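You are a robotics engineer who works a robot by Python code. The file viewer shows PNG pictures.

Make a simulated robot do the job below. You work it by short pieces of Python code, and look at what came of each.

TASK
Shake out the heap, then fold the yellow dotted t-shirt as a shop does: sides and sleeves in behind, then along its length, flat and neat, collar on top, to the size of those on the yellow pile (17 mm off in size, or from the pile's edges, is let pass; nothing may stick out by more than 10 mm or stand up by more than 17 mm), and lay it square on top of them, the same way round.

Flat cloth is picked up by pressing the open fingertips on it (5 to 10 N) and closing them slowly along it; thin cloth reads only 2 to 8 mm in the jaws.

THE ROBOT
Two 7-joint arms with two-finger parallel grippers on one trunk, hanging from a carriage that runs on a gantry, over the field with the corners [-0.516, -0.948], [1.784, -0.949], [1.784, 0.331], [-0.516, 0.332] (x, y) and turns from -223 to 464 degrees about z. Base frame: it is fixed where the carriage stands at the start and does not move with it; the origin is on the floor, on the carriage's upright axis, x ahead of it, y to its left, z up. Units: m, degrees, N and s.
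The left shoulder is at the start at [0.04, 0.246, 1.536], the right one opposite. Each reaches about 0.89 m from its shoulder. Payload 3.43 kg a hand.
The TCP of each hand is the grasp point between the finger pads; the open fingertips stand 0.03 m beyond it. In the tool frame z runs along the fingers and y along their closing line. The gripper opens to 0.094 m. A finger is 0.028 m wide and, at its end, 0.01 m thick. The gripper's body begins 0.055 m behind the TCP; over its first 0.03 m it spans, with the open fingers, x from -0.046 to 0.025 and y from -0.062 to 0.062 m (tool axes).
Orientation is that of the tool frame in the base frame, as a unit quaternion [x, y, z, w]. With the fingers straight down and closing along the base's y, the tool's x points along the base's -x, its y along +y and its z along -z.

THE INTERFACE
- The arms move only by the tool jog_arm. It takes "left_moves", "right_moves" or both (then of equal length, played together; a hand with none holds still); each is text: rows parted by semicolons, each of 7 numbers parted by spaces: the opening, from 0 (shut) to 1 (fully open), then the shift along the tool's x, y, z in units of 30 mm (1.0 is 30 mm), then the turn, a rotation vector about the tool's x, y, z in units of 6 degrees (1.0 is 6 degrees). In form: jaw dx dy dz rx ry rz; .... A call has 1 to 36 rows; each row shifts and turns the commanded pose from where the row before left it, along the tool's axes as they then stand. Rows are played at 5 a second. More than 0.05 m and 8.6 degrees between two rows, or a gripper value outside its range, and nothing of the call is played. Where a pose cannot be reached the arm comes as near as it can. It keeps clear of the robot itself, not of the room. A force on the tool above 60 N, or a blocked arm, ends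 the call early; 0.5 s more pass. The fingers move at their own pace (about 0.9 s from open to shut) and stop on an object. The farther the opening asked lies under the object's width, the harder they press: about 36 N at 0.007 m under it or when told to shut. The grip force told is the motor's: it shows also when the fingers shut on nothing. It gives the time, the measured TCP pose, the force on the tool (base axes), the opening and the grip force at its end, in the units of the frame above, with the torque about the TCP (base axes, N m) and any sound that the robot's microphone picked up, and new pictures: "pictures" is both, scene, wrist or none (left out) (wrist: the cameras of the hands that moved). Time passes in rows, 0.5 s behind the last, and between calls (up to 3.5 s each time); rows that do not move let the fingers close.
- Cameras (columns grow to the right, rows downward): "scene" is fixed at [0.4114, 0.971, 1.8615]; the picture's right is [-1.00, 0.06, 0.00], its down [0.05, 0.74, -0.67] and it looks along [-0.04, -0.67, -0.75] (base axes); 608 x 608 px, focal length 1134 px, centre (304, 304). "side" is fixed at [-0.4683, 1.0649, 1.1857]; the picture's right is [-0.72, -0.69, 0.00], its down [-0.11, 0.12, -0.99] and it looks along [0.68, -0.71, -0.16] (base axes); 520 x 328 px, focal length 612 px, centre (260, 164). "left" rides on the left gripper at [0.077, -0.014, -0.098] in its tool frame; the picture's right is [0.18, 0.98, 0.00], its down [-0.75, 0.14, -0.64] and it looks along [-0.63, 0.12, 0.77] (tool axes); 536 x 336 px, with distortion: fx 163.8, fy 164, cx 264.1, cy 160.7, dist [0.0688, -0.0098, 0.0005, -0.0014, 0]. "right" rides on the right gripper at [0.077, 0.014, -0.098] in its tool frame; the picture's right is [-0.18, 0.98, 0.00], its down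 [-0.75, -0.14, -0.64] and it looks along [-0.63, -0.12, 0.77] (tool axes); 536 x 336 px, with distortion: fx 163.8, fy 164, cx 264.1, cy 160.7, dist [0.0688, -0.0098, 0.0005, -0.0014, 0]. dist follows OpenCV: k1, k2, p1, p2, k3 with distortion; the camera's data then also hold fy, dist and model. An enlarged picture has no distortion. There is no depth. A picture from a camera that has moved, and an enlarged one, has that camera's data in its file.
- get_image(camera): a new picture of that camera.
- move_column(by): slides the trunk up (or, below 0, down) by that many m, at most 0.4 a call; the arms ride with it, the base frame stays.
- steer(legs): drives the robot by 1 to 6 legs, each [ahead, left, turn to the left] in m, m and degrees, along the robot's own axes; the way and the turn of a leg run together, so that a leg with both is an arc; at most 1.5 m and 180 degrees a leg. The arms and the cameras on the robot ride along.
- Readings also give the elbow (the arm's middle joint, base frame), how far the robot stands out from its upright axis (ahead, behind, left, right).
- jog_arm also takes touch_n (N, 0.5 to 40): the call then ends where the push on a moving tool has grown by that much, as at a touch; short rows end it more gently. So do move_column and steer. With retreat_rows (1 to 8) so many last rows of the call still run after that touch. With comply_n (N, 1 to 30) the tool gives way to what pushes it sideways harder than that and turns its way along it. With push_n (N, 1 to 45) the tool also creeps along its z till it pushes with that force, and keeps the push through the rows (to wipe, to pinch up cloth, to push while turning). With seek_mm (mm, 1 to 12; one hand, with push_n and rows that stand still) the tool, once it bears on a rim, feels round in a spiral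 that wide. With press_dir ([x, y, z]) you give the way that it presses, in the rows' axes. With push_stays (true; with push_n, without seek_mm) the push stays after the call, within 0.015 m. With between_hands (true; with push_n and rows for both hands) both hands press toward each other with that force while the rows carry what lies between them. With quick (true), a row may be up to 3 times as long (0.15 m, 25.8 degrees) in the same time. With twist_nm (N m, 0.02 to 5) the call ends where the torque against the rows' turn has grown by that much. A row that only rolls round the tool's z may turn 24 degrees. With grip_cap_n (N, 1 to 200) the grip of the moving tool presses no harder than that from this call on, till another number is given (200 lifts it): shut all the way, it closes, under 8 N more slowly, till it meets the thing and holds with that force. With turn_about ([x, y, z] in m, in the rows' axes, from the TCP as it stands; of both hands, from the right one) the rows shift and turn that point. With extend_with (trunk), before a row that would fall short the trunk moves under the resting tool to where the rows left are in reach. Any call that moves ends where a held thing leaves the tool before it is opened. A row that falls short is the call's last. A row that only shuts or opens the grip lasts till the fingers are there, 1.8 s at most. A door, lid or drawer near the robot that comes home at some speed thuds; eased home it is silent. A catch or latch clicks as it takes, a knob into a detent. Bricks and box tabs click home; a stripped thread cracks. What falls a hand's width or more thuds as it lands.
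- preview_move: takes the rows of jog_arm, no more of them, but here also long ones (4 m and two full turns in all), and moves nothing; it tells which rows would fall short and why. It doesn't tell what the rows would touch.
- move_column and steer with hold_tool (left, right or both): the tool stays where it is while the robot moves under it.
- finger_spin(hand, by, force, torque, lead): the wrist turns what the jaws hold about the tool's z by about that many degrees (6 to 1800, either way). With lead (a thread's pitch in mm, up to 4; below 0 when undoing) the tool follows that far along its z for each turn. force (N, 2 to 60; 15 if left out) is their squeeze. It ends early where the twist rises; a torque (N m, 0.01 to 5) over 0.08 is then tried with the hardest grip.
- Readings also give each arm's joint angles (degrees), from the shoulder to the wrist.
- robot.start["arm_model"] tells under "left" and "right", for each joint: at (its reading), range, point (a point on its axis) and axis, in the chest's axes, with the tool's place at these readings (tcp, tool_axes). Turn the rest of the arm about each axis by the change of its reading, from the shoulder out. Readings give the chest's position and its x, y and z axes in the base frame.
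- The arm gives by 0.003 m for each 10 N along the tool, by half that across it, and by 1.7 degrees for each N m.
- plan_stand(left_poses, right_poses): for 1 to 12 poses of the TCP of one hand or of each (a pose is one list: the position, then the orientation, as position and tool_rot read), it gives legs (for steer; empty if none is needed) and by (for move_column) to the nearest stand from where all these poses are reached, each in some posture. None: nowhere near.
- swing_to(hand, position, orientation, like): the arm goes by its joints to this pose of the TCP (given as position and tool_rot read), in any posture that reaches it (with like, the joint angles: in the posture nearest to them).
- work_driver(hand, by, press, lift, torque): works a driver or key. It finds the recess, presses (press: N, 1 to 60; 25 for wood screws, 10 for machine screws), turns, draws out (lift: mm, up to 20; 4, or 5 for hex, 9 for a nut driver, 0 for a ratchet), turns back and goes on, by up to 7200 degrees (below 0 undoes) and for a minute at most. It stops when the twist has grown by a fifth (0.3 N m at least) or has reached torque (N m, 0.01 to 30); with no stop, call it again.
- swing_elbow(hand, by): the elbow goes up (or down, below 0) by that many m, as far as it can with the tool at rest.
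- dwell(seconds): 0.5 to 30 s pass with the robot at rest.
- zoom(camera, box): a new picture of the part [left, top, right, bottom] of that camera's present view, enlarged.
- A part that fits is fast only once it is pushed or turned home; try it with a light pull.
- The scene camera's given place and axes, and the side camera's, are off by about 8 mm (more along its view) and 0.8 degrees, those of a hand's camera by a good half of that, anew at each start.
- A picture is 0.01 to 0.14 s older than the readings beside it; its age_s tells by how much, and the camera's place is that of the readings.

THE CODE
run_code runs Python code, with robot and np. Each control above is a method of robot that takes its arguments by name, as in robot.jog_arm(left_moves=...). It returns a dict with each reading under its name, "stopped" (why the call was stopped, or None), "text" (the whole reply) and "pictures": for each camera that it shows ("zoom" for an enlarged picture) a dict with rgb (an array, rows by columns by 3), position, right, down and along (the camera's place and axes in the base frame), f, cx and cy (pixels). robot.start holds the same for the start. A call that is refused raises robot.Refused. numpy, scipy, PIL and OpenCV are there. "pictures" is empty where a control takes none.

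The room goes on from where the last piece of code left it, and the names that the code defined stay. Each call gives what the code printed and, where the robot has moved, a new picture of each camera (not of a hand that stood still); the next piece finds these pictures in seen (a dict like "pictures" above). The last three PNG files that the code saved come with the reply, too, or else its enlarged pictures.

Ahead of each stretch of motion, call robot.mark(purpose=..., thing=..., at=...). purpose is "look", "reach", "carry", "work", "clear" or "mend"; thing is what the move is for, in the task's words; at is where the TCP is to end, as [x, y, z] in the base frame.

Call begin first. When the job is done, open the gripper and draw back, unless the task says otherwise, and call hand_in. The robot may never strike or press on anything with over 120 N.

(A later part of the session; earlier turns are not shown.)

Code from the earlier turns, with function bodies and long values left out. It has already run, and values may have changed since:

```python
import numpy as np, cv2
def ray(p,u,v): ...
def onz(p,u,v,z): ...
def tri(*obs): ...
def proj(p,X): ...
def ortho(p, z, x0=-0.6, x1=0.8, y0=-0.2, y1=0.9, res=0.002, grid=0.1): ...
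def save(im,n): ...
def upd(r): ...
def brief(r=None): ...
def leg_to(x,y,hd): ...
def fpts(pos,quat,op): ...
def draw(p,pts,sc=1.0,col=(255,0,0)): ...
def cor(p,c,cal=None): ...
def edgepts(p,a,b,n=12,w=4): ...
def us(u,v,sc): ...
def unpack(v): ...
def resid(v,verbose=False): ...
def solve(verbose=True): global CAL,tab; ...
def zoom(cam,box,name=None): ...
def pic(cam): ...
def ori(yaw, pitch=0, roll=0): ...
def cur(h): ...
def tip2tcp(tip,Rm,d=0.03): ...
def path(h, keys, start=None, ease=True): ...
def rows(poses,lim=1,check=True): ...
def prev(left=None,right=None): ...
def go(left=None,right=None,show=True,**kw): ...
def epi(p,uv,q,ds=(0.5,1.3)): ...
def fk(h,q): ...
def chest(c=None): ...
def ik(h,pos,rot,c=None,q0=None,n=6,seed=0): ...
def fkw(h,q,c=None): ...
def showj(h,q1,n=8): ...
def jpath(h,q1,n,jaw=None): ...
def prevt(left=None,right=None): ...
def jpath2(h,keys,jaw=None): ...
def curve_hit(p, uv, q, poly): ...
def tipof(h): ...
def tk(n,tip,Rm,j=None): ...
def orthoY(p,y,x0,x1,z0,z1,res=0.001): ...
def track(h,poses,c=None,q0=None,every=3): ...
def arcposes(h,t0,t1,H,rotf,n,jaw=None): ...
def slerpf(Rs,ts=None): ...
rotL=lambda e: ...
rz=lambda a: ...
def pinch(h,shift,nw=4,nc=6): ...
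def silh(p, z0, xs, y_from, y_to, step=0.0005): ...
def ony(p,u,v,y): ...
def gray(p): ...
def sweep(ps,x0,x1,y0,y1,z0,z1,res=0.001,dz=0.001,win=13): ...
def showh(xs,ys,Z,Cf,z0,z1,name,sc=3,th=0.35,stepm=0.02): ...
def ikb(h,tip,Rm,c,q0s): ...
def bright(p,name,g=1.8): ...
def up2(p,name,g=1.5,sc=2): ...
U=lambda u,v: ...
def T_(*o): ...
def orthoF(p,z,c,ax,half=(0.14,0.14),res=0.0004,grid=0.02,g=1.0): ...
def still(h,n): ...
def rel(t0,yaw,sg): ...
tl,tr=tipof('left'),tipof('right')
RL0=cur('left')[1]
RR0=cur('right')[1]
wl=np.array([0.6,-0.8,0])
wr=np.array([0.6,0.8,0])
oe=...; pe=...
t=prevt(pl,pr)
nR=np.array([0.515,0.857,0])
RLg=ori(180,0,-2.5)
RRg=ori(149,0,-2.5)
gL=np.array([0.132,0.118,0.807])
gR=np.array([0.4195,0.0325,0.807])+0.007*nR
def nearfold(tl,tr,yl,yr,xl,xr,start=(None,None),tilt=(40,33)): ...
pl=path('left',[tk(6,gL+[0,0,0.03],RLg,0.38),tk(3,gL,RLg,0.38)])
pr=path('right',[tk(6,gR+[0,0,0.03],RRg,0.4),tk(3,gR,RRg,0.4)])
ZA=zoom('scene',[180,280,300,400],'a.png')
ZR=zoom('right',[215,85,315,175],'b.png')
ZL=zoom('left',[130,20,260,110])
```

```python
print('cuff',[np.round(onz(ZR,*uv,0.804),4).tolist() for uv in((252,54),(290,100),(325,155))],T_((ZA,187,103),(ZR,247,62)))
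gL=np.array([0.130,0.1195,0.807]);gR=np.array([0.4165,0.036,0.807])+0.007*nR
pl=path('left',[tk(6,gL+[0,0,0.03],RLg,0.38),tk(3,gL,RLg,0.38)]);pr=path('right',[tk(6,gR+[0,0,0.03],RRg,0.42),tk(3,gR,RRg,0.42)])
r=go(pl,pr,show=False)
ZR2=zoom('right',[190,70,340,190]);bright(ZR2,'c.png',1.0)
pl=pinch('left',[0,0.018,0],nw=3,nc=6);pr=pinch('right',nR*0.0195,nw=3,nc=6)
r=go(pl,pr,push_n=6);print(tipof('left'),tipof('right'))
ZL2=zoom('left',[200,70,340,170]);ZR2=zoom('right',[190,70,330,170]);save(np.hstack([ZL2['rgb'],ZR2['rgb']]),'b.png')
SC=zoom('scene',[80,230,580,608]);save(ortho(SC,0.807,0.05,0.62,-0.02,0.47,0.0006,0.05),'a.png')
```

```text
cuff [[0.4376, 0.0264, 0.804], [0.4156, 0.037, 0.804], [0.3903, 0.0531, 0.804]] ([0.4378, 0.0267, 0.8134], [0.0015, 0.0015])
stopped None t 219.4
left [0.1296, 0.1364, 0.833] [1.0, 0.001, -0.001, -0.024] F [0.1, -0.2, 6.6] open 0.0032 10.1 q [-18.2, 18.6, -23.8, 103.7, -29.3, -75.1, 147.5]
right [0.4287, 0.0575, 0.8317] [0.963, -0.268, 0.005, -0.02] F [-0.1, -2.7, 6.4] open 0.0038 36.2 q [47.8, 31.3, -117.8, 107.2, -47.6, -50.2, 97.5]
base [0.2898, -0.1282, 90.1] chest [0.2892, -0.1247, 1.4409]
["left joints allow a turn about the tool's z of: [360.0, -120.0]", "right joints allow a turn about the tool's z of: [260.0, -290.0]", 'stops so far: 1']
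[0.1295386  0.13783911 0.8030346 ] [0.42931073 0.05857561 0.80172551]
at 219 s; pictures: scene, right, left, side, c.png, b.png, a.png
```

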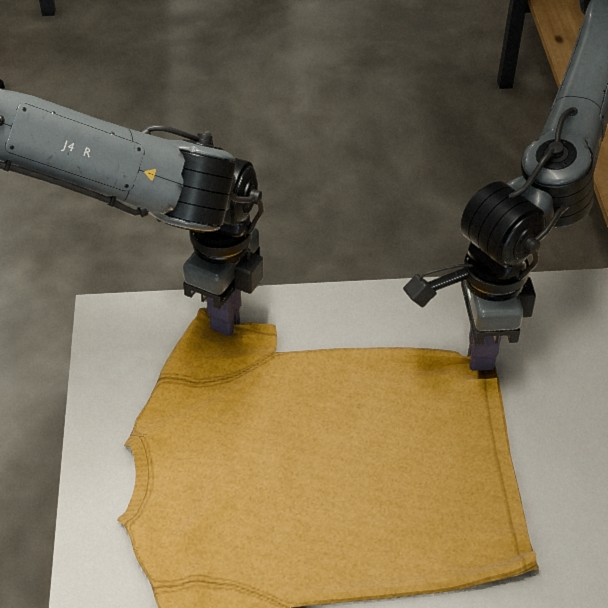

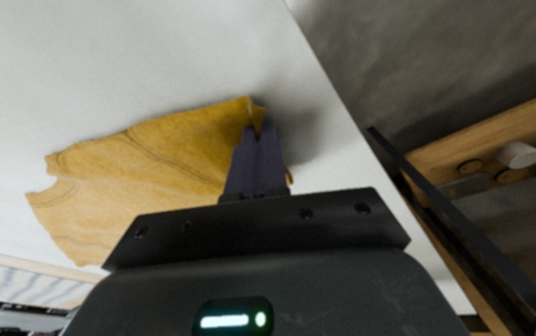

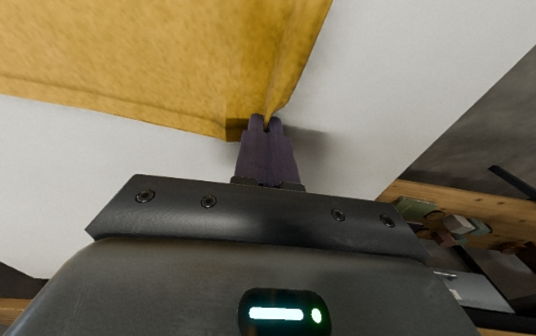

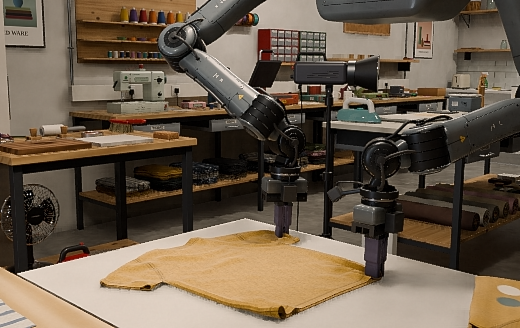

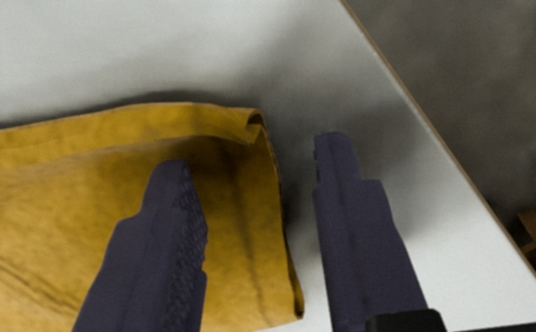

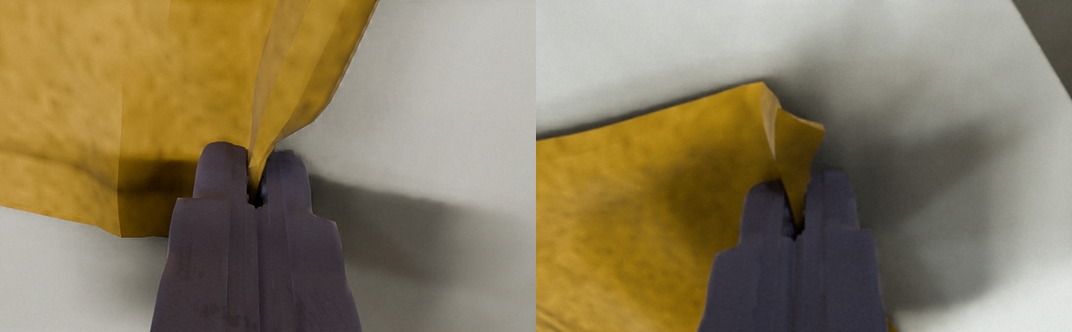

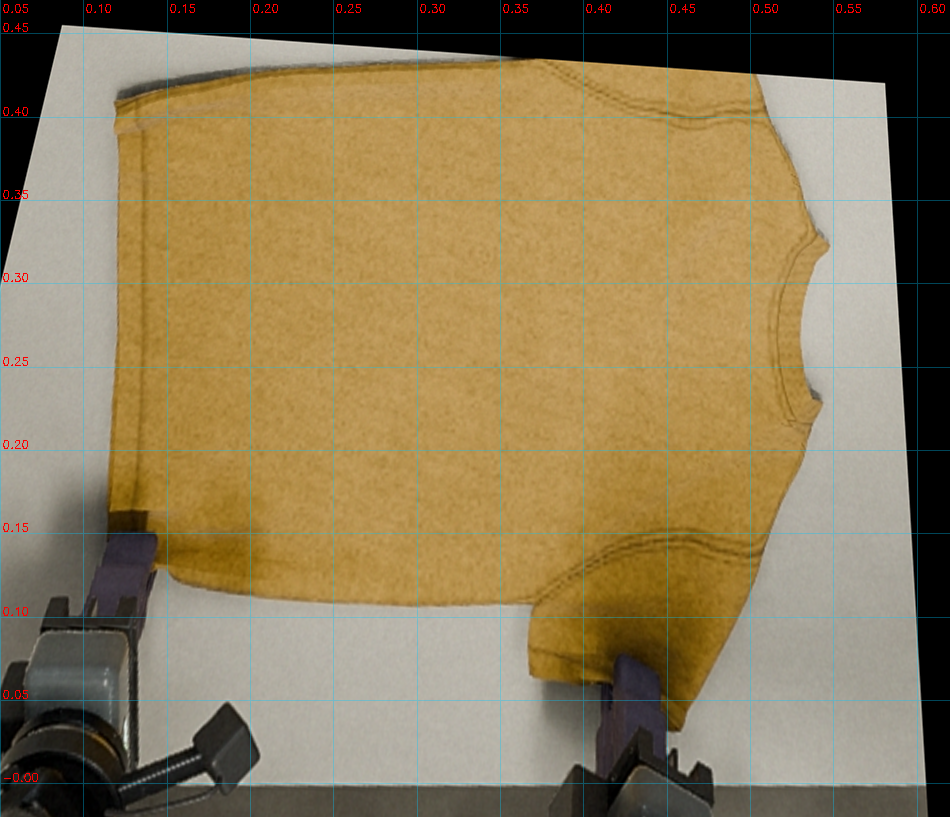

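```python
tl,tr=tipof('left'),tipof('right');ok=None
for tilt in((40,28),(32,26),(26,22)):
    pl,pr=nearfold(tl,tr,0.214,0.305,0.130,0.428,tilt=tilt);t=prevt(pl,pr);print(tilt,t)
    if t.startswith('every'): ok=1;break
_=rows(pl),rows(pr)
if ok:
    robot.mark(purpose='work',thing='fold the near side and sleeve of the t-shirt in behind',at=[float(v) for v in pr[-1][0]])
    r=go(pl,pr)
    SC=zoom('scene',[80,300,580,608]);save(ortho(SC,0.813,0.05,0.62,0.1,0.47,0.0006,0.05),'a.png')
    xs=[0.125,0.15,0.2,0.25,0.3,0.35,0.4,0.45,0.49];print(silh(SC,0.813,xs,0.14,0.3))
    RC=pic('right');save(ortho(RC,0.812,0.3,0.62,0.1,0.45,0.0006,0.05),'b.png')
    ZH2=zoom('side',[140,200,390,328]);up2(ZH2,'c.png',1.2)
```

```text
(40, 28) every row is in reach
stopped None t 223.9
left [0.1297, 0.2336, 0.8425] [0.939, -0.003, 0.0, 0.344] F [1.8, -0.1, -0.3] open 0.0028 9.2 q [15.1, -9.3, 7.9, 56.2, -30.4, -114.3, 120.9]
right [0.4206, 0.3163, 0.8563] [0.936, 0.259, 0.066, 0.228] F [0.8, -1.7, 2.7] open 0.0035 36.0 q [62.5, -13.4, -145.8, 24.5, -69.7, 37.0, 17.4]
base [0.2898, -0.1282, 90.1] chest [0.2892, -0.1246, 1.4409]
["left joints allow a turn about the tool's z of: [90.0, -100.0]", "right joints allow a turn about the tool's z of: [0.0, 0.0]", 'stops so far: 1']
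[0.211, 0.1805, 0.179, 0.185, 0.2485, 0.2985, 0.1885, 0.189, 0.1865]
at 224 s; pictures: scene, right, left, side, a.png, b.png, c.png
```

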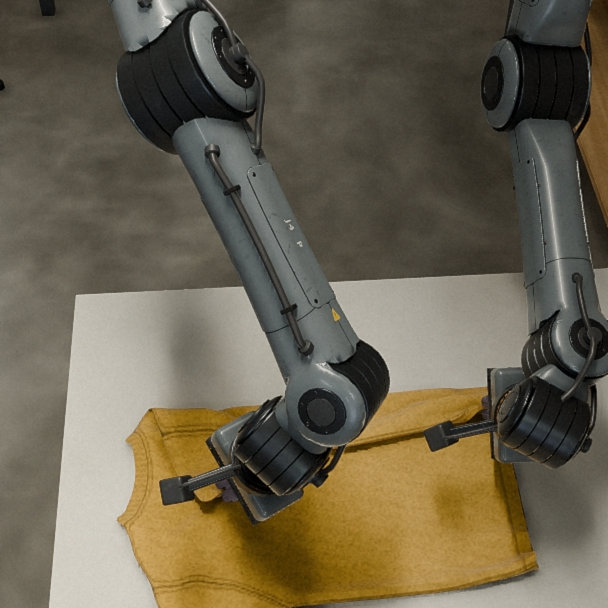

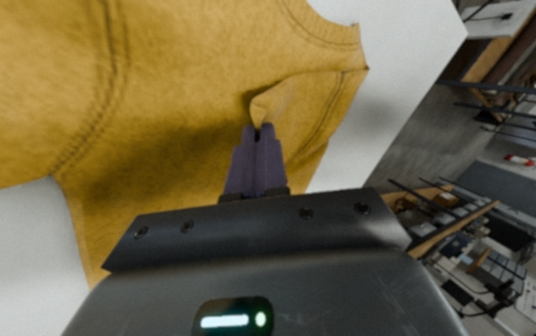

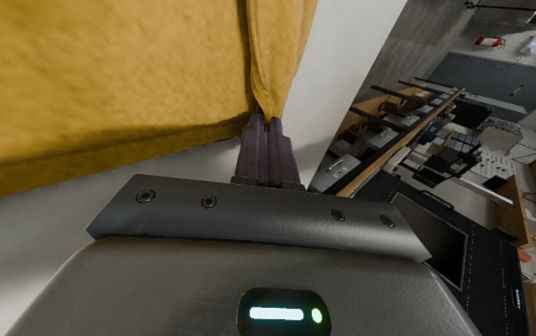

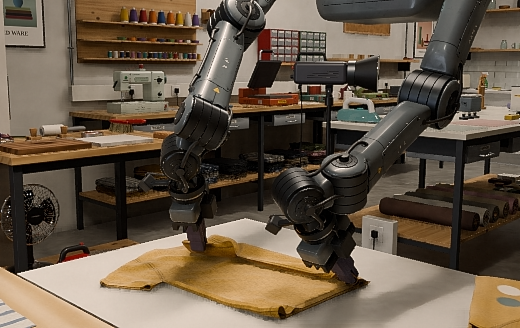

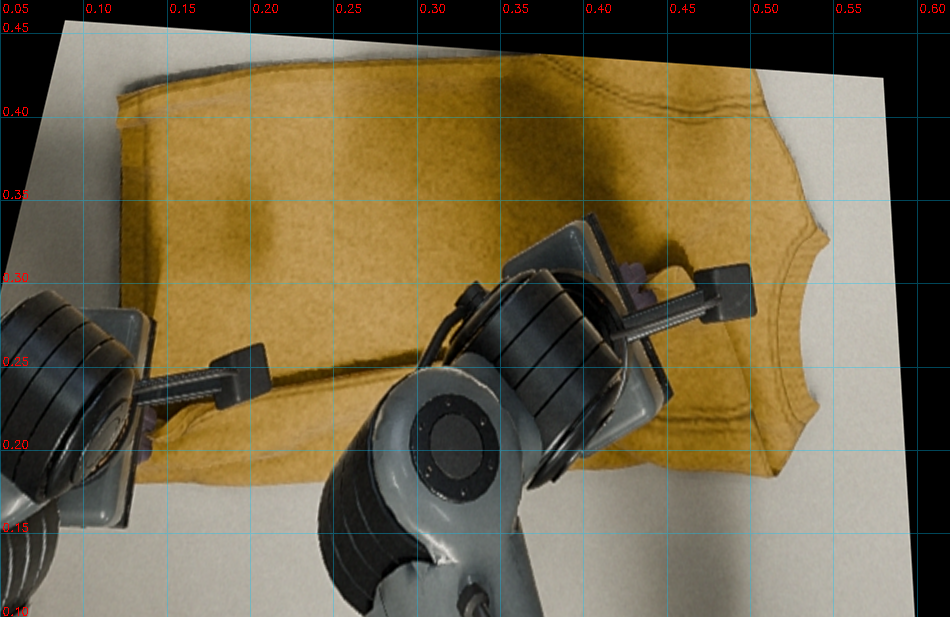

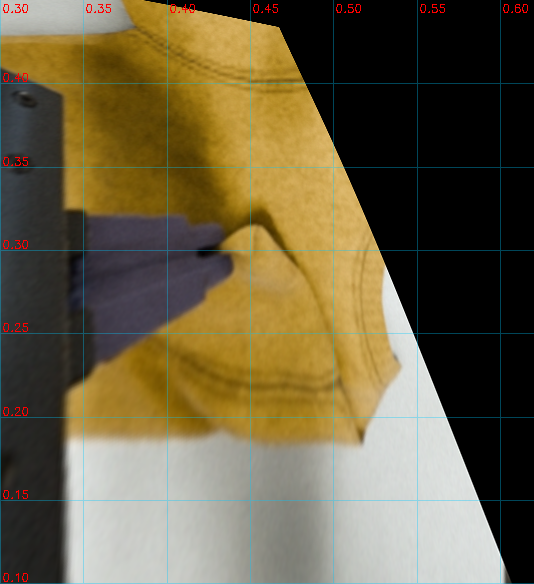

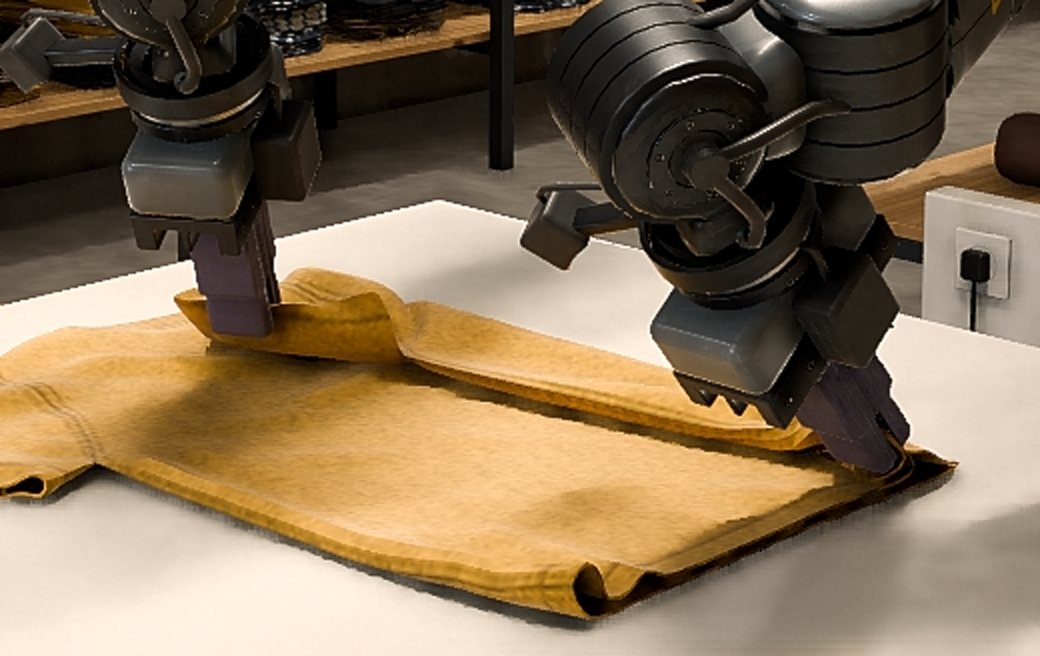

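```python
tl,tr=tipof('left'),tipof('right');w=np.array([-0.5,0.866,0]);ok=None
for tR in((22,14),(18,8),(14,4)):
    pl=path('left',[tk(2,tl+[0,0.001,0.002],ori(180,0,35),0.17),tk(1,tl+[0,0.003,0.002],ori(180,0,32),0.17),tk(4,tl+[0,0.03,0.0],ori(180,0,24),0.17),tk(7,[0.137,0.335,0.885],ori(182,0,2.5),0.4)])
    pr=path('right',[tk(2,tr+0.002*w+[0,0,-0.002],ori(211,0,tR[0]+3),0.2),tk(1,tr+0.005*w+[0,0,-0.004],ori(211,0,tR[0]),0.2),tk(4,tr+0.04*w+[0,0,-0.007],ori(211,0,tR[1]),0.2),tk(7,[0.425,0.41,0.885],ori(212,0,2.5),0.42)])
    t=prevt(pl,pr);print(tR,t)
    if t.startswith('every'): ok=1;break
_=rows(pl),rows(pr)
if ok:
    robot.mark(purpose='reach',thing='the far sleeve and hem corner of the t-shirt',at=[0.43,0.50,0.833])
    r=go(pl,pr,show=False)
    r=upd(robot.steer(legs=[[0.085,0,0]]));brief(r)
    SC=zoom('scene',[80,300,580,608]);save(ortho(SC,0.813,0.05,0.62,0.1,0.47,0.0006,0.05),'a.png');print(silh(SC,0.813,xs,0.14,0.3))
    ZL=zoom('left',[180,0,460,180]);ZR=zoom('right',[220,20,440,185])
    save(np.hstack([ortho(ZL,0.807,0.08,0.28,0.15,0.55,0.0005,0.02),ortho(ZR,0.807,0.32,0.58,0.15,0.55,0.0005,0.02)]),'b.png')
    ZH2=zoom('side',[90,200,390,328]);up2(ZH2,'c.png',1.2)
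```

```text
(22, 14) every row is in reach
stopped None t 228.8
left [0.1371, 0.4185, 0.9148] [1.0, 0.019, -0.001, 0.024] F [-0.2, 0.8, -1.2] open 0.0378 0.0 q [8.8, -4.4, -3.7, 84.4, -30.9, -97.1, 127.3]
right [0.4243, 0.4952, 0.9138] [0.961, 0.276, 0.006, 0.026] F [0.7, 1.0, 0.2] open 0.0395 0.0 q [75.6, 9.8, -120.5, 56.1, -57.6, 6.5, 19.6]
base [0.2894, -0.042, 90.1] chest [0.2891, -0.0419, 1.4409]
[0.1775, 0.179, 0.1795, 0.183, 0.1865, 0.19, None, 0.14, 0.274]
at 229 s; pictures: scene, right, left, side, a.png, b.png, c.png
```

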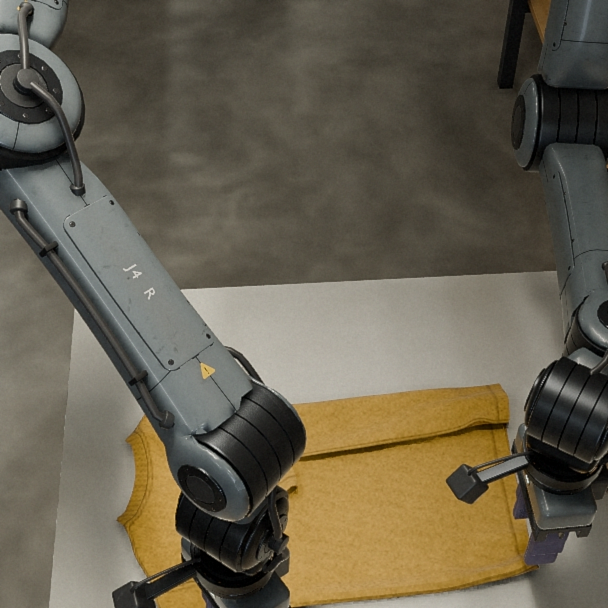

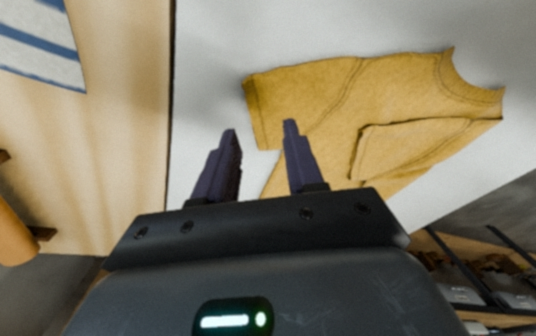

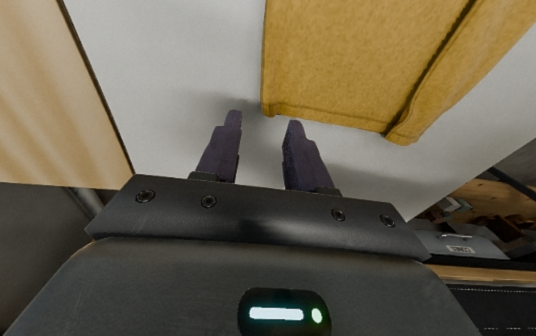

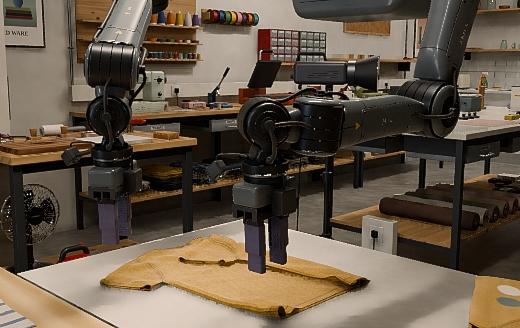

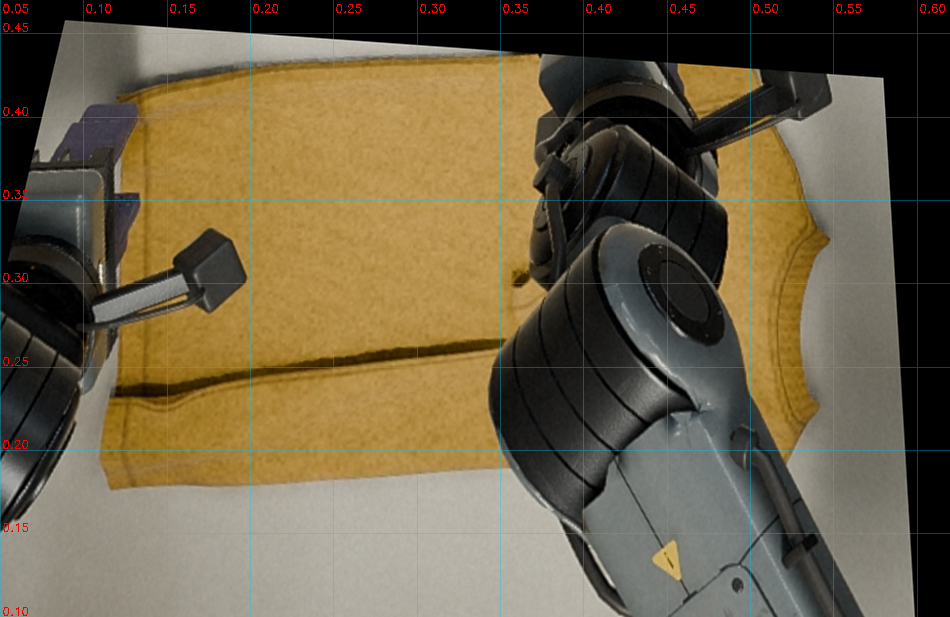

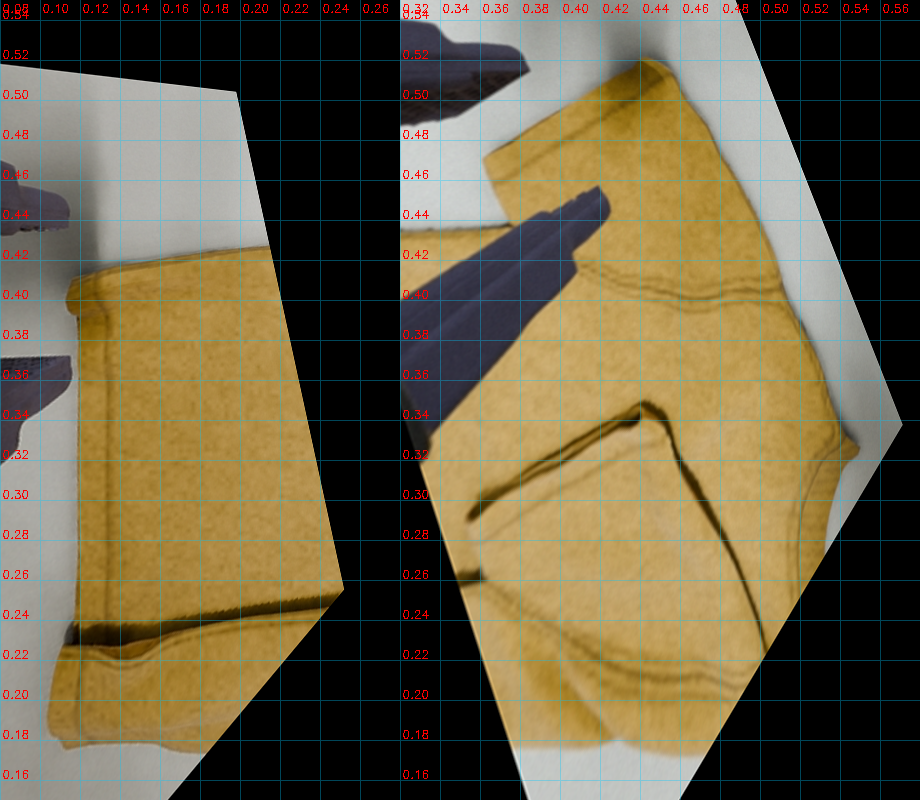

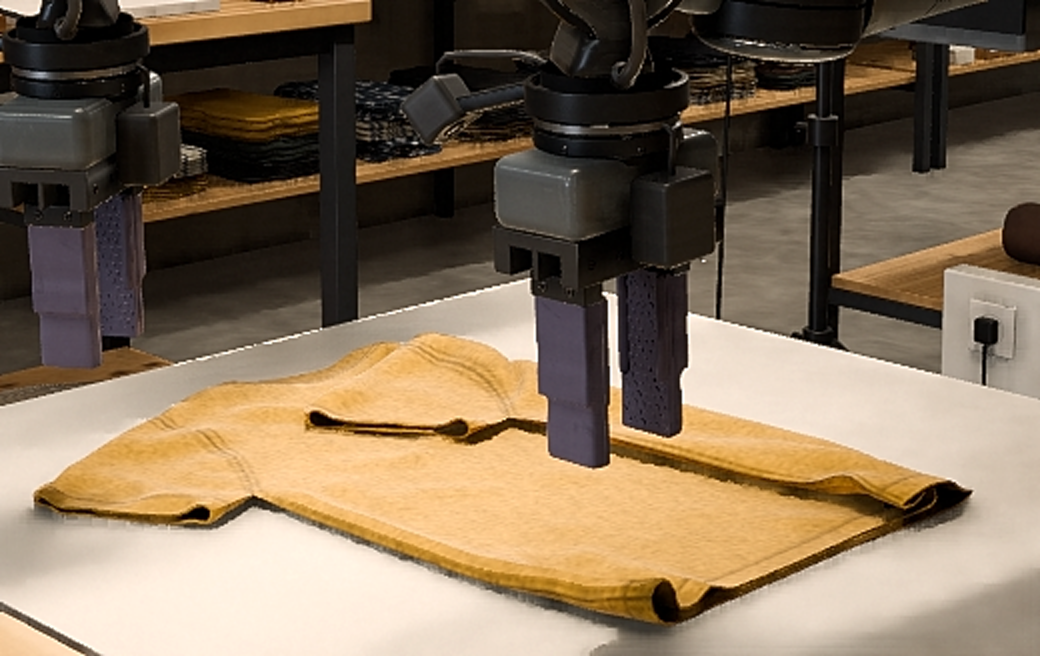

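```python
RLg=ori(184,0,2.5);RRg=ori(210,0,2.5);nR=np.array([-0.5,0.866,0]);nL=np.array([-0.07,0.997,0])
gL=np.array([0.136,0.4075,0.807]);gR=np.array([0.430,0.5047,0.807])
pl=path('left',[tk(4,gL+[0,0,0.03],RLg,0.41),tk(3,gL,RLg,0.41)]);pr=path('right',[tk(4,gR+[0,0,0.03],RRg,0.41),tk(3,gR,RRg,0.41)])
print(prevt(pl,pr));r=go(pl,pr,show=False)
pl=pinch('left',-nL*0.0195,nw=3,nc=6);pr=pinch('right',-nR*0.0195,nw=3,nc=6)
r=go(pl,pr,push_n=6);tl,tr=tipof('left'),tipof('right');print(tl,tr)
ZL2=zoom('left',[200,70,340,170]);ZR2=zoom('right',[190,70,330,170]);save(np.hstack([ZL2['rgb'],ZR2['rgb']]),'b.png')
SC=zoom('scene',[80,300,580,608]);print(silh(SC,0.813,xs,0.14,0.3))
def farfold(tl,tr,yl,yr,xl,xr,tilt):
    ml=(tl[1]+yl)/2;mr=(tr[1]+yr)/2;rr=mr-yr;rl=ml-yl
    a=path('left',[tk(4,[tl[0],tl[1]-0.3*rl,0.828],ori(183,0,-6)),tk(5,[xl,ml,0.808+0.95*rl],ori(182,0,-0.5*tilt[0])),tk(5,[xl,ml-0.6*rl,0.808+0.68*rl],ori(180,0,-0.85*tilt[0])),tk(5,[xl,yl,0.823],ori(180,0,-tilt[0]))])
    b=path('right',[tk(4,[tr[0],tr[1]-0.37*rr,0.868],ori(202,-4,-4)),tk(5,[(tr[0]+xr)/2,mr+0.005,0.904],ori(183,-8,-0.4*tilt[1])),tk(5,[xr,mr-0.55*rr,0.869],ori(163,-4,-0.75*tilt[1])),tk(5,[xr,yr,0.836],ori(152,0,-tilt[1]))])
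    return a,b
pl,pr=farfold(tl,tr,0.320,0.248,0.138,0.447,(42,35));print(prevt(pl,pr))
```

```text
every row is in reach
stopped None t 233.9
left [0.1373, 0.3923, 0.8332] [0.999, 0.035, -0.001, 0.018] F [0.2, 2.8, 4.6] open 0.0032 8.1 q [6.1, 1.4, -11.7, 75.8, -24.7, -83.0, 129.7]
right [0.4386, 0.4921, 0.832] [0.965, 0.26, 0.007, 0.022] F [-0.8, 1.6, 3.9] open 0.0032 6.6 q [64.5, 3.2, -123.8, 36.5, -50.9, 10.0, 14.3]
base [0.2894, -0.0417, 90.1] chest [0.289, -0.0406, 1.4409]
["left joints allow a turn about the tool's z of: [360.0, -110.0]", "right joints allow a turn about the tool's z of: [330.0, -200.0]", 'stops so far: 1']
[0.13727785 0.39121849 0.80321951] [0.43934898 0.49093465 0.802032  ]
[0.1795, 0.181, 0.1815, 0.1845, 0.1875, 0.19, 0.191, None, None]
every row is in reach
at 234 s; pictures: scene, right, left, side, b.png
```

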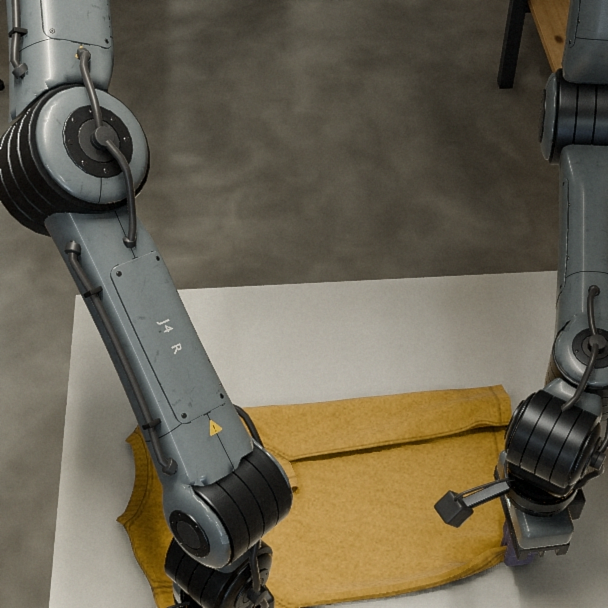

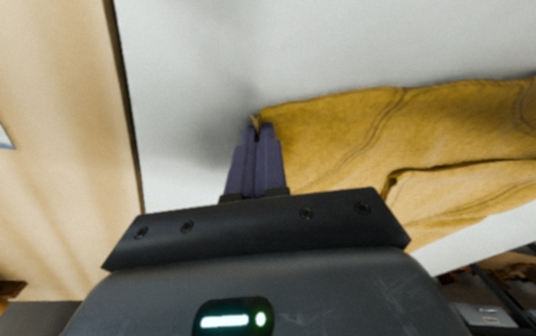

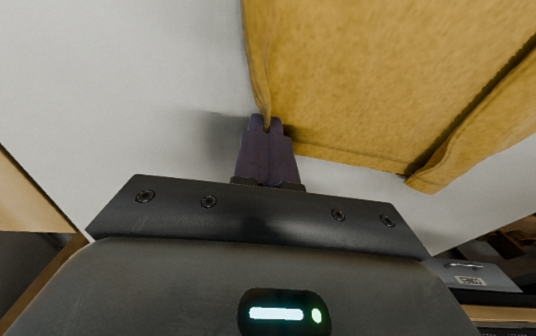

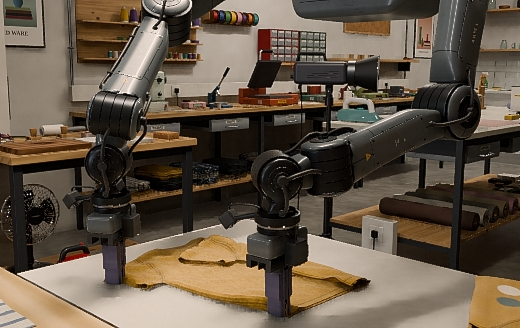

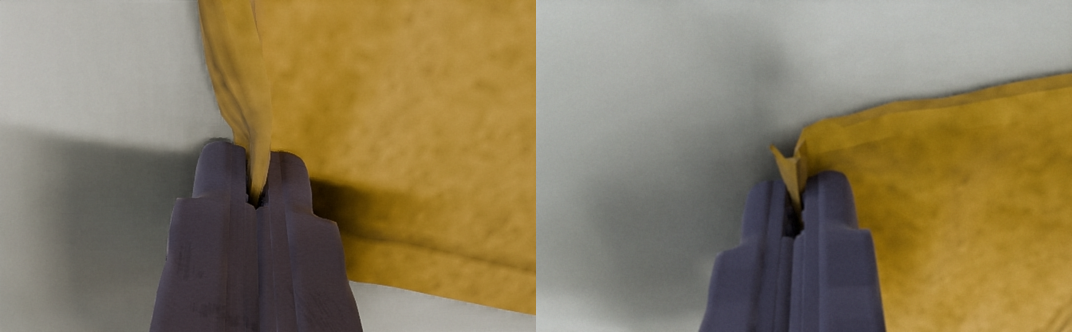

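```python
robot.mark(purpose='work',thing='fold the far side and sleeve of the t-shirt in behind',at=[float(v) for v in pr[-1][0]])
r=go(pl,pr)
SC=zoom('scene',[80,300,580,608]);save(ortho(SC,0.813,0.05,0.62,0.1,0.47,0.0006,0.05),'a.png')
print(silh(SC,0.813,xs,0.14,0.3));print(silh(SC,0.805,xs,0.42,0.3))
ZH2=zoom('side',[130,205,390,328]);up2(ZH2,'c.png',1.2)
```

```text
stopped None t 238.3
left [0.1379, 0.2977, 0.843] [0.935, 0.001, 0.002, -0.356] F [1.6, 1.4, 0.5] open 0.0032 7.0 q [-0.8, 33.9, -69.6, 97.8, 42.3, -43.5, 128.6]
right [0.4392, 0.23, 0.8584] [0.925, -0.23, 0.071, -0.293] F [0.2, -0.2, 0.6] open 0.0032 6.6 q [38.0, 22.9, -104.6, 97.9, -80.9, -86.1, 117.3]
base [0.2894, -0.0417, 90.1] chest [0.289, -0.0413, 1.4409]
["left joints allow a turn about the tool's z of: [360.0, -90.0]", "right joints allow a turn about the tool's z of: [200.0, -290.0]", 'stops so far: 1']
[None, 0.1805, 0.154, 0.1845, 0.1875, 0.1885, 0.1895, 0.2345, 0.1875]
[0.353, 0.3545, 0.357, 0.3595, 0.362, 0.3625, 0.361, 0.363, 0.365]
at 239 s; pictures: scene, right, left, side, a.png, c.png
```

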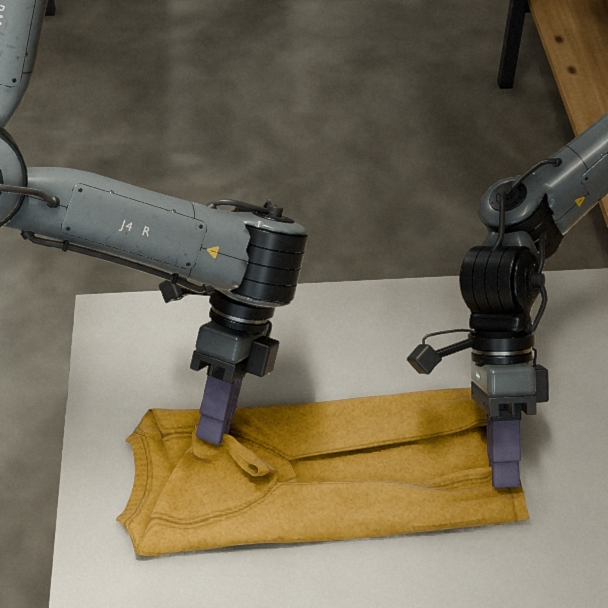

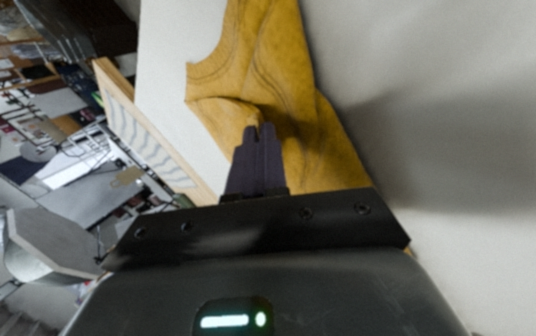

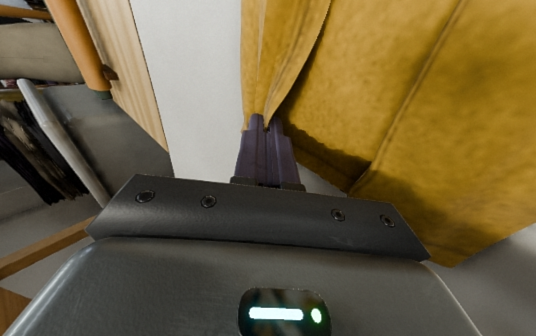

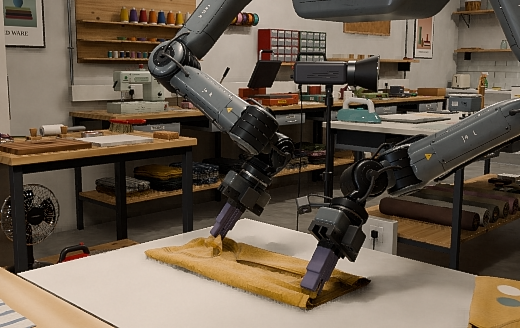

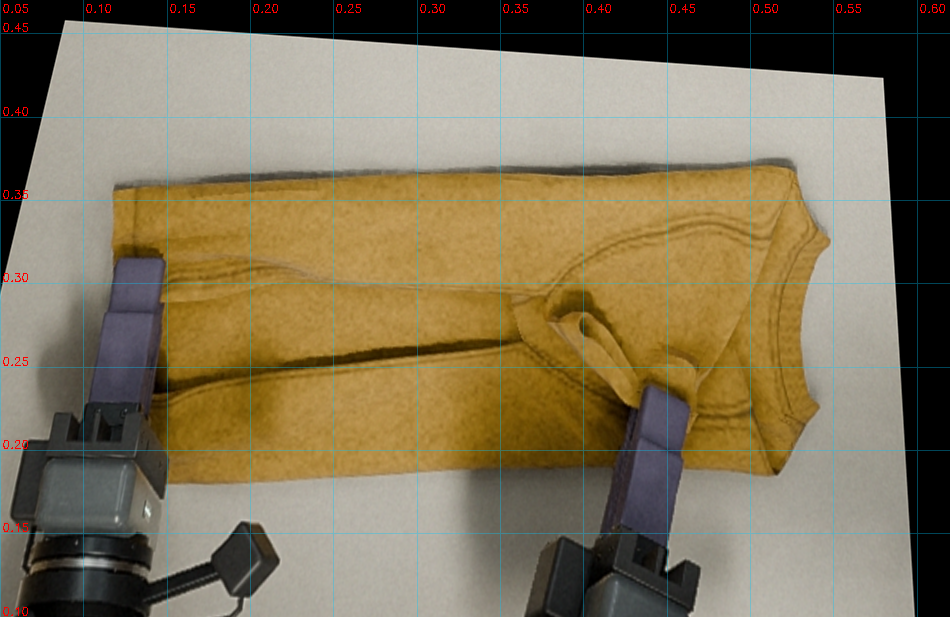

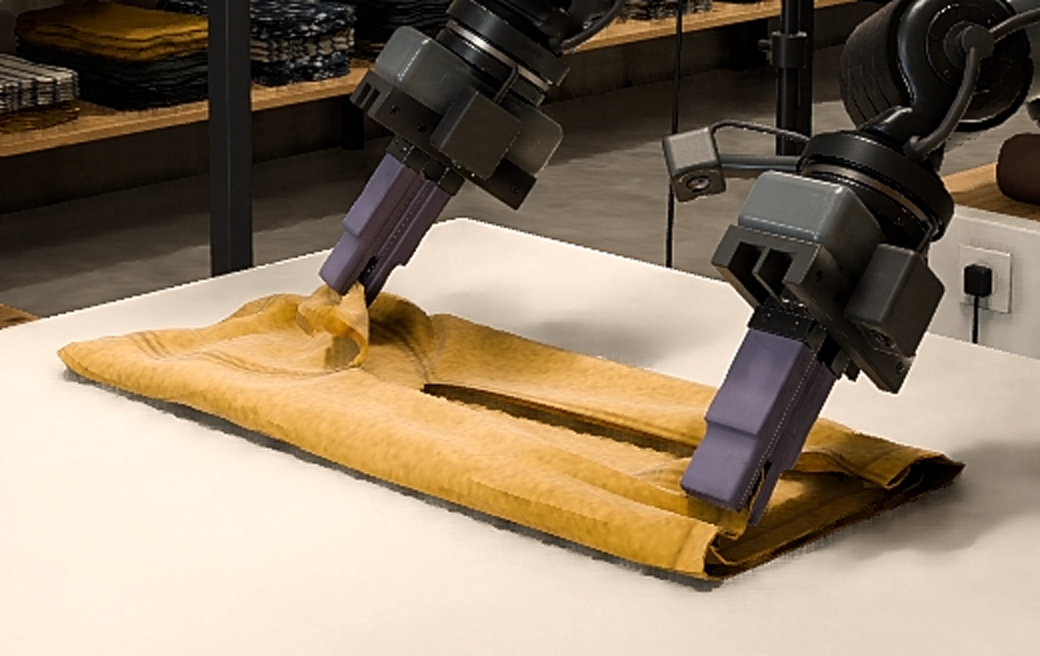

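```python
tl,tr=tipof('left'),tipof('right');RL0=cur('left')[1];RR0=cur('right')[1];w=np.array([-0.45,-0.89,0])
pl=path('left',[tk(2,tl+[0,0,0.003],RL0,0.17),tk(1,tl+[0,-0.001,0.003],RL0,0.17),tk(4,tl+[0,-0.028,0.002],RL0,0.17),tk(7,[0.16,0.23,0.90],ori(180,0,-10),0.3)])
pr=path('right',[tk(2,tr+[0,0,0.001],RR0,0.2),tk(1,tr+0.001*w,RR0,0.2),tk(4,tr+0.033*w+[0,0,0.001],RR0,0.2),tk(7,[0.46,0.17,0.91],ori(165,0,-10),0.3)])
t=prevt(pl,pr);print(t);_=rows(pl),rows(pr)
if t.startswith('every'):
    robot.mark(purpose='clear',thing='the far side flap of the t-shirt',at=[float(v) for v in pr[-1][0]])
    r=go(pl,pr)
    SC=zoom('scene',[80,300,580,608]);save(ortho(SC,0.813,0.05,0.62,0.1,0.47,0.0006,0.05),'a.png')
    print(silh(SC,0.813,xs,0.14,0.3));print(silh(SC,0.805,xs,0.42,0.3))
    ZH2=zoom('side',[130,205,390,328]);up2(ZH2,'c.png',1.1);ZA=zoom('scene',[100,380,320,600],'b.png')
```

```text
every row is in reach
stopped None t 242.4
left [0.1601, 0.2247, 0.929] [0.996, -0.001, -0.001, -0.088] F [1.1, 1.4, -0.4] open 0.029 0.1 q [-18.7, 24.1, -37.9, 121.6, 9.1, -84.8, 124.7]
right [0.4589, 0.1652, 0.9393] [0.988, -0.132, 0.011, -0.085] F [0.9, -1.7, -0.7] open 0.0269 0.0 q [-24.2, 19.1, -16.5, 126.2, -83.0, -86.3, 32.4]
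base [0.2894, -0.0417, 90.1] chest [0.2891, -0.0413, 1.4412]
["left joints allow a turn about the tool's z of: [360.0, -100.0]", "right joints allow a turn about the tool's z of: [250.0, -200.0]", 'stops so far: 1']
[0.186, 0.1855, 0.181, 0.1845, 0.1875, 0.19, 0.1905, 0.19, 0.188]
[0.3555, 0.356, 0.3595, 0.361, 0.362, 0.364, 0.3645, 0.3645, 0.366]
at 242 s; pictures: scene, right, left, side, a.png, c.png, b.png
```

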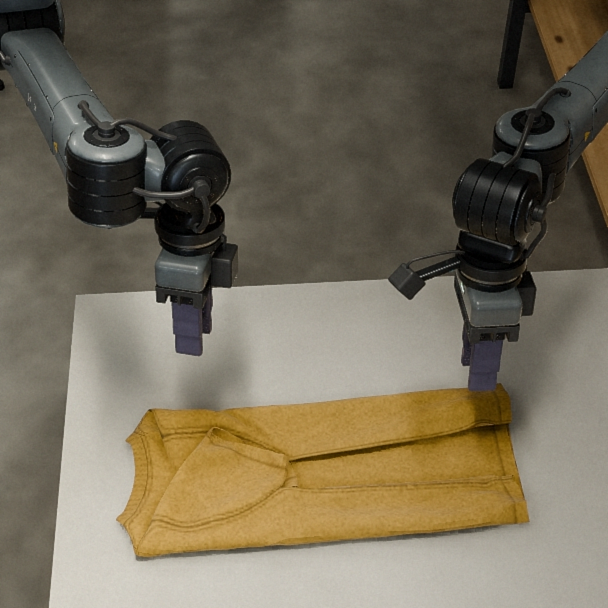

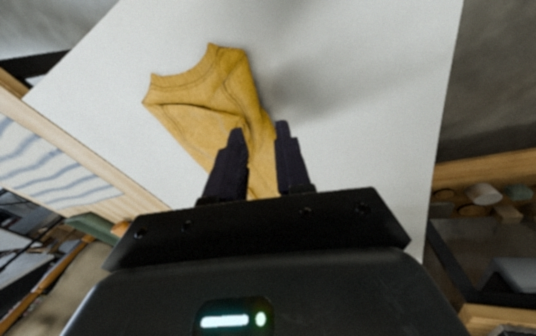

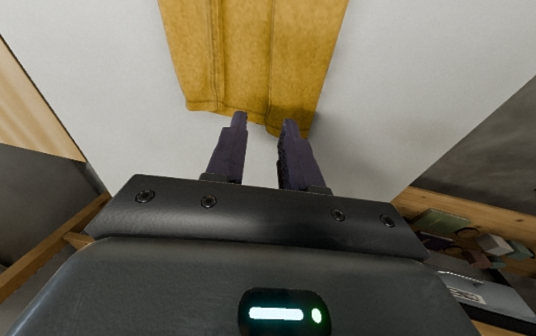

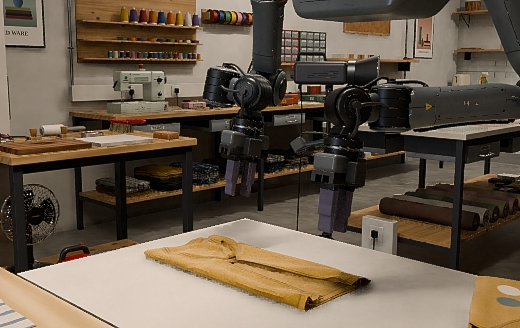

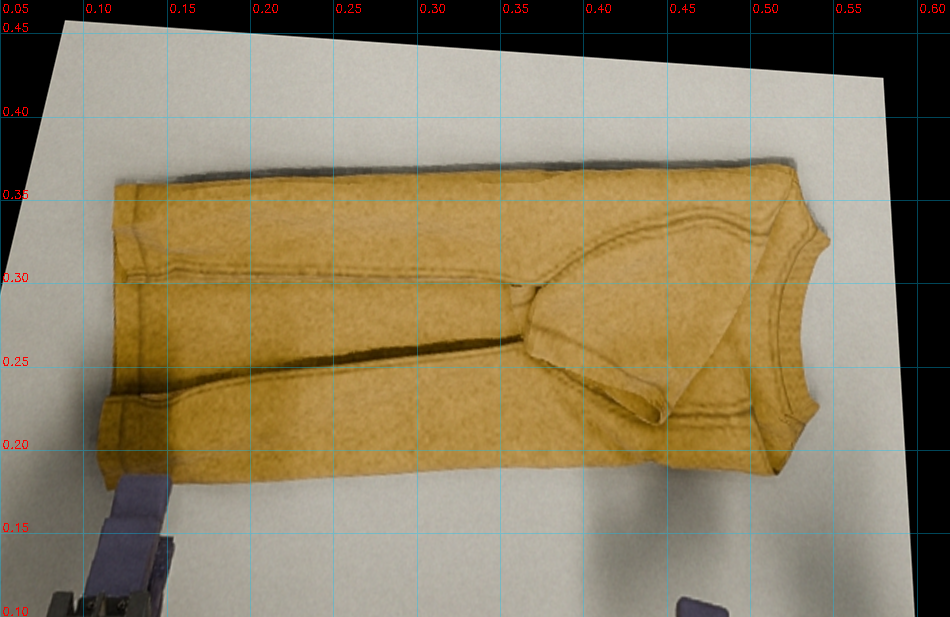

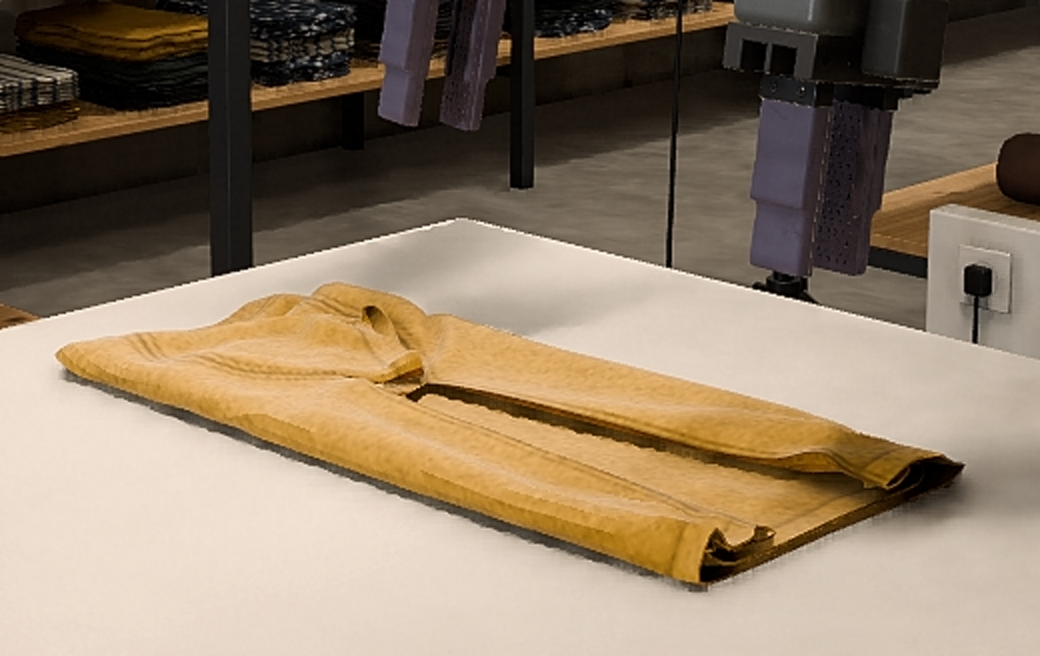

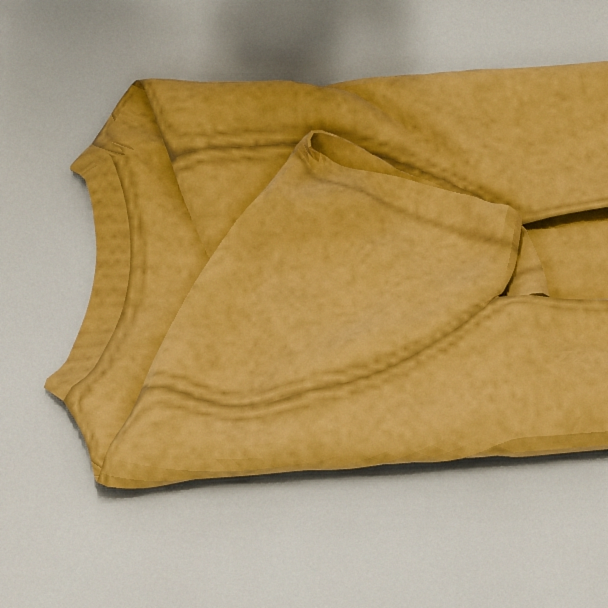

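```python
SD0=zoom('side',[130,205,390,328]);SC0=SC
robot.mark(purpose='reach',thing='the side folds of the t-shirt, to press them flat',at=[0.445,0.357,0.835])
r=upd(robot.steer(legs=[leg_to(0.68,0.272,180)]));brief(r)
yn=lambda x:np.interp(x,[0.12,0.2,0.35,0.45,0.51],[0.177,0.180,0.188,0.188,0.185]);yf=lambda x:np.interp(x,[0.12,0.2,0.35,0.51],[0.356,0.360,0.364,0.366])
RLp=ori(91,2,0);RRp=ori(271,2,0)
for mid,om in(([0.40,0.13,0.89],(180,0,0)),([0.36,0.12,0.89],(180,0,0))):
    pl=path('left',[tk(13,mid,ori(*om),0.7),tk(12,[0.44,0.19,0.865],ori(97,2,0),1.0),tk(3,[0.445,yn(0.445)+0.009,0.832],RLp,1.0)])
    pr=path('right',[tk(13,[0.46,0.40,0.89],ori(264,2,-4),0.7),tk(12,[0.447,0.36,0.865],RRp,1.0),tk(3,[0.445,yf(0.445)-0.009,0.832],RRp,1.0)])
    t=prevt(pl,pr);print(t)
    if t.startswith('every'): break
_=rows(pl),rows(pr)
```

```text
stopped None t 246.7
left [0.4161, 0.1466, 0.929] [0.714, 0.694, -0.062, -0.063] F [-0.5, -0.5, -0.1] open 0.029 0.1 q [-18.7, 24.2, -38.0, 121.6, 9.1, -84.8, 124.7]
right [0.4837, 0.4437, 0.9393] [0.8, 0.594, -0.051, -0.067] F [-0.8, 1.1, 0.2] open 0.0269 0.0 q [-24.2, 19.1, -16.5, 126.2, -83.0, -86.3, 32.4]
base [0.6836, 0.2693, 178.5] chest [0.6856, 0.2688, 1.4412]
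every row is in reach
at 247 s; pictures: scene, right, left, side, 357_zoom.png
```

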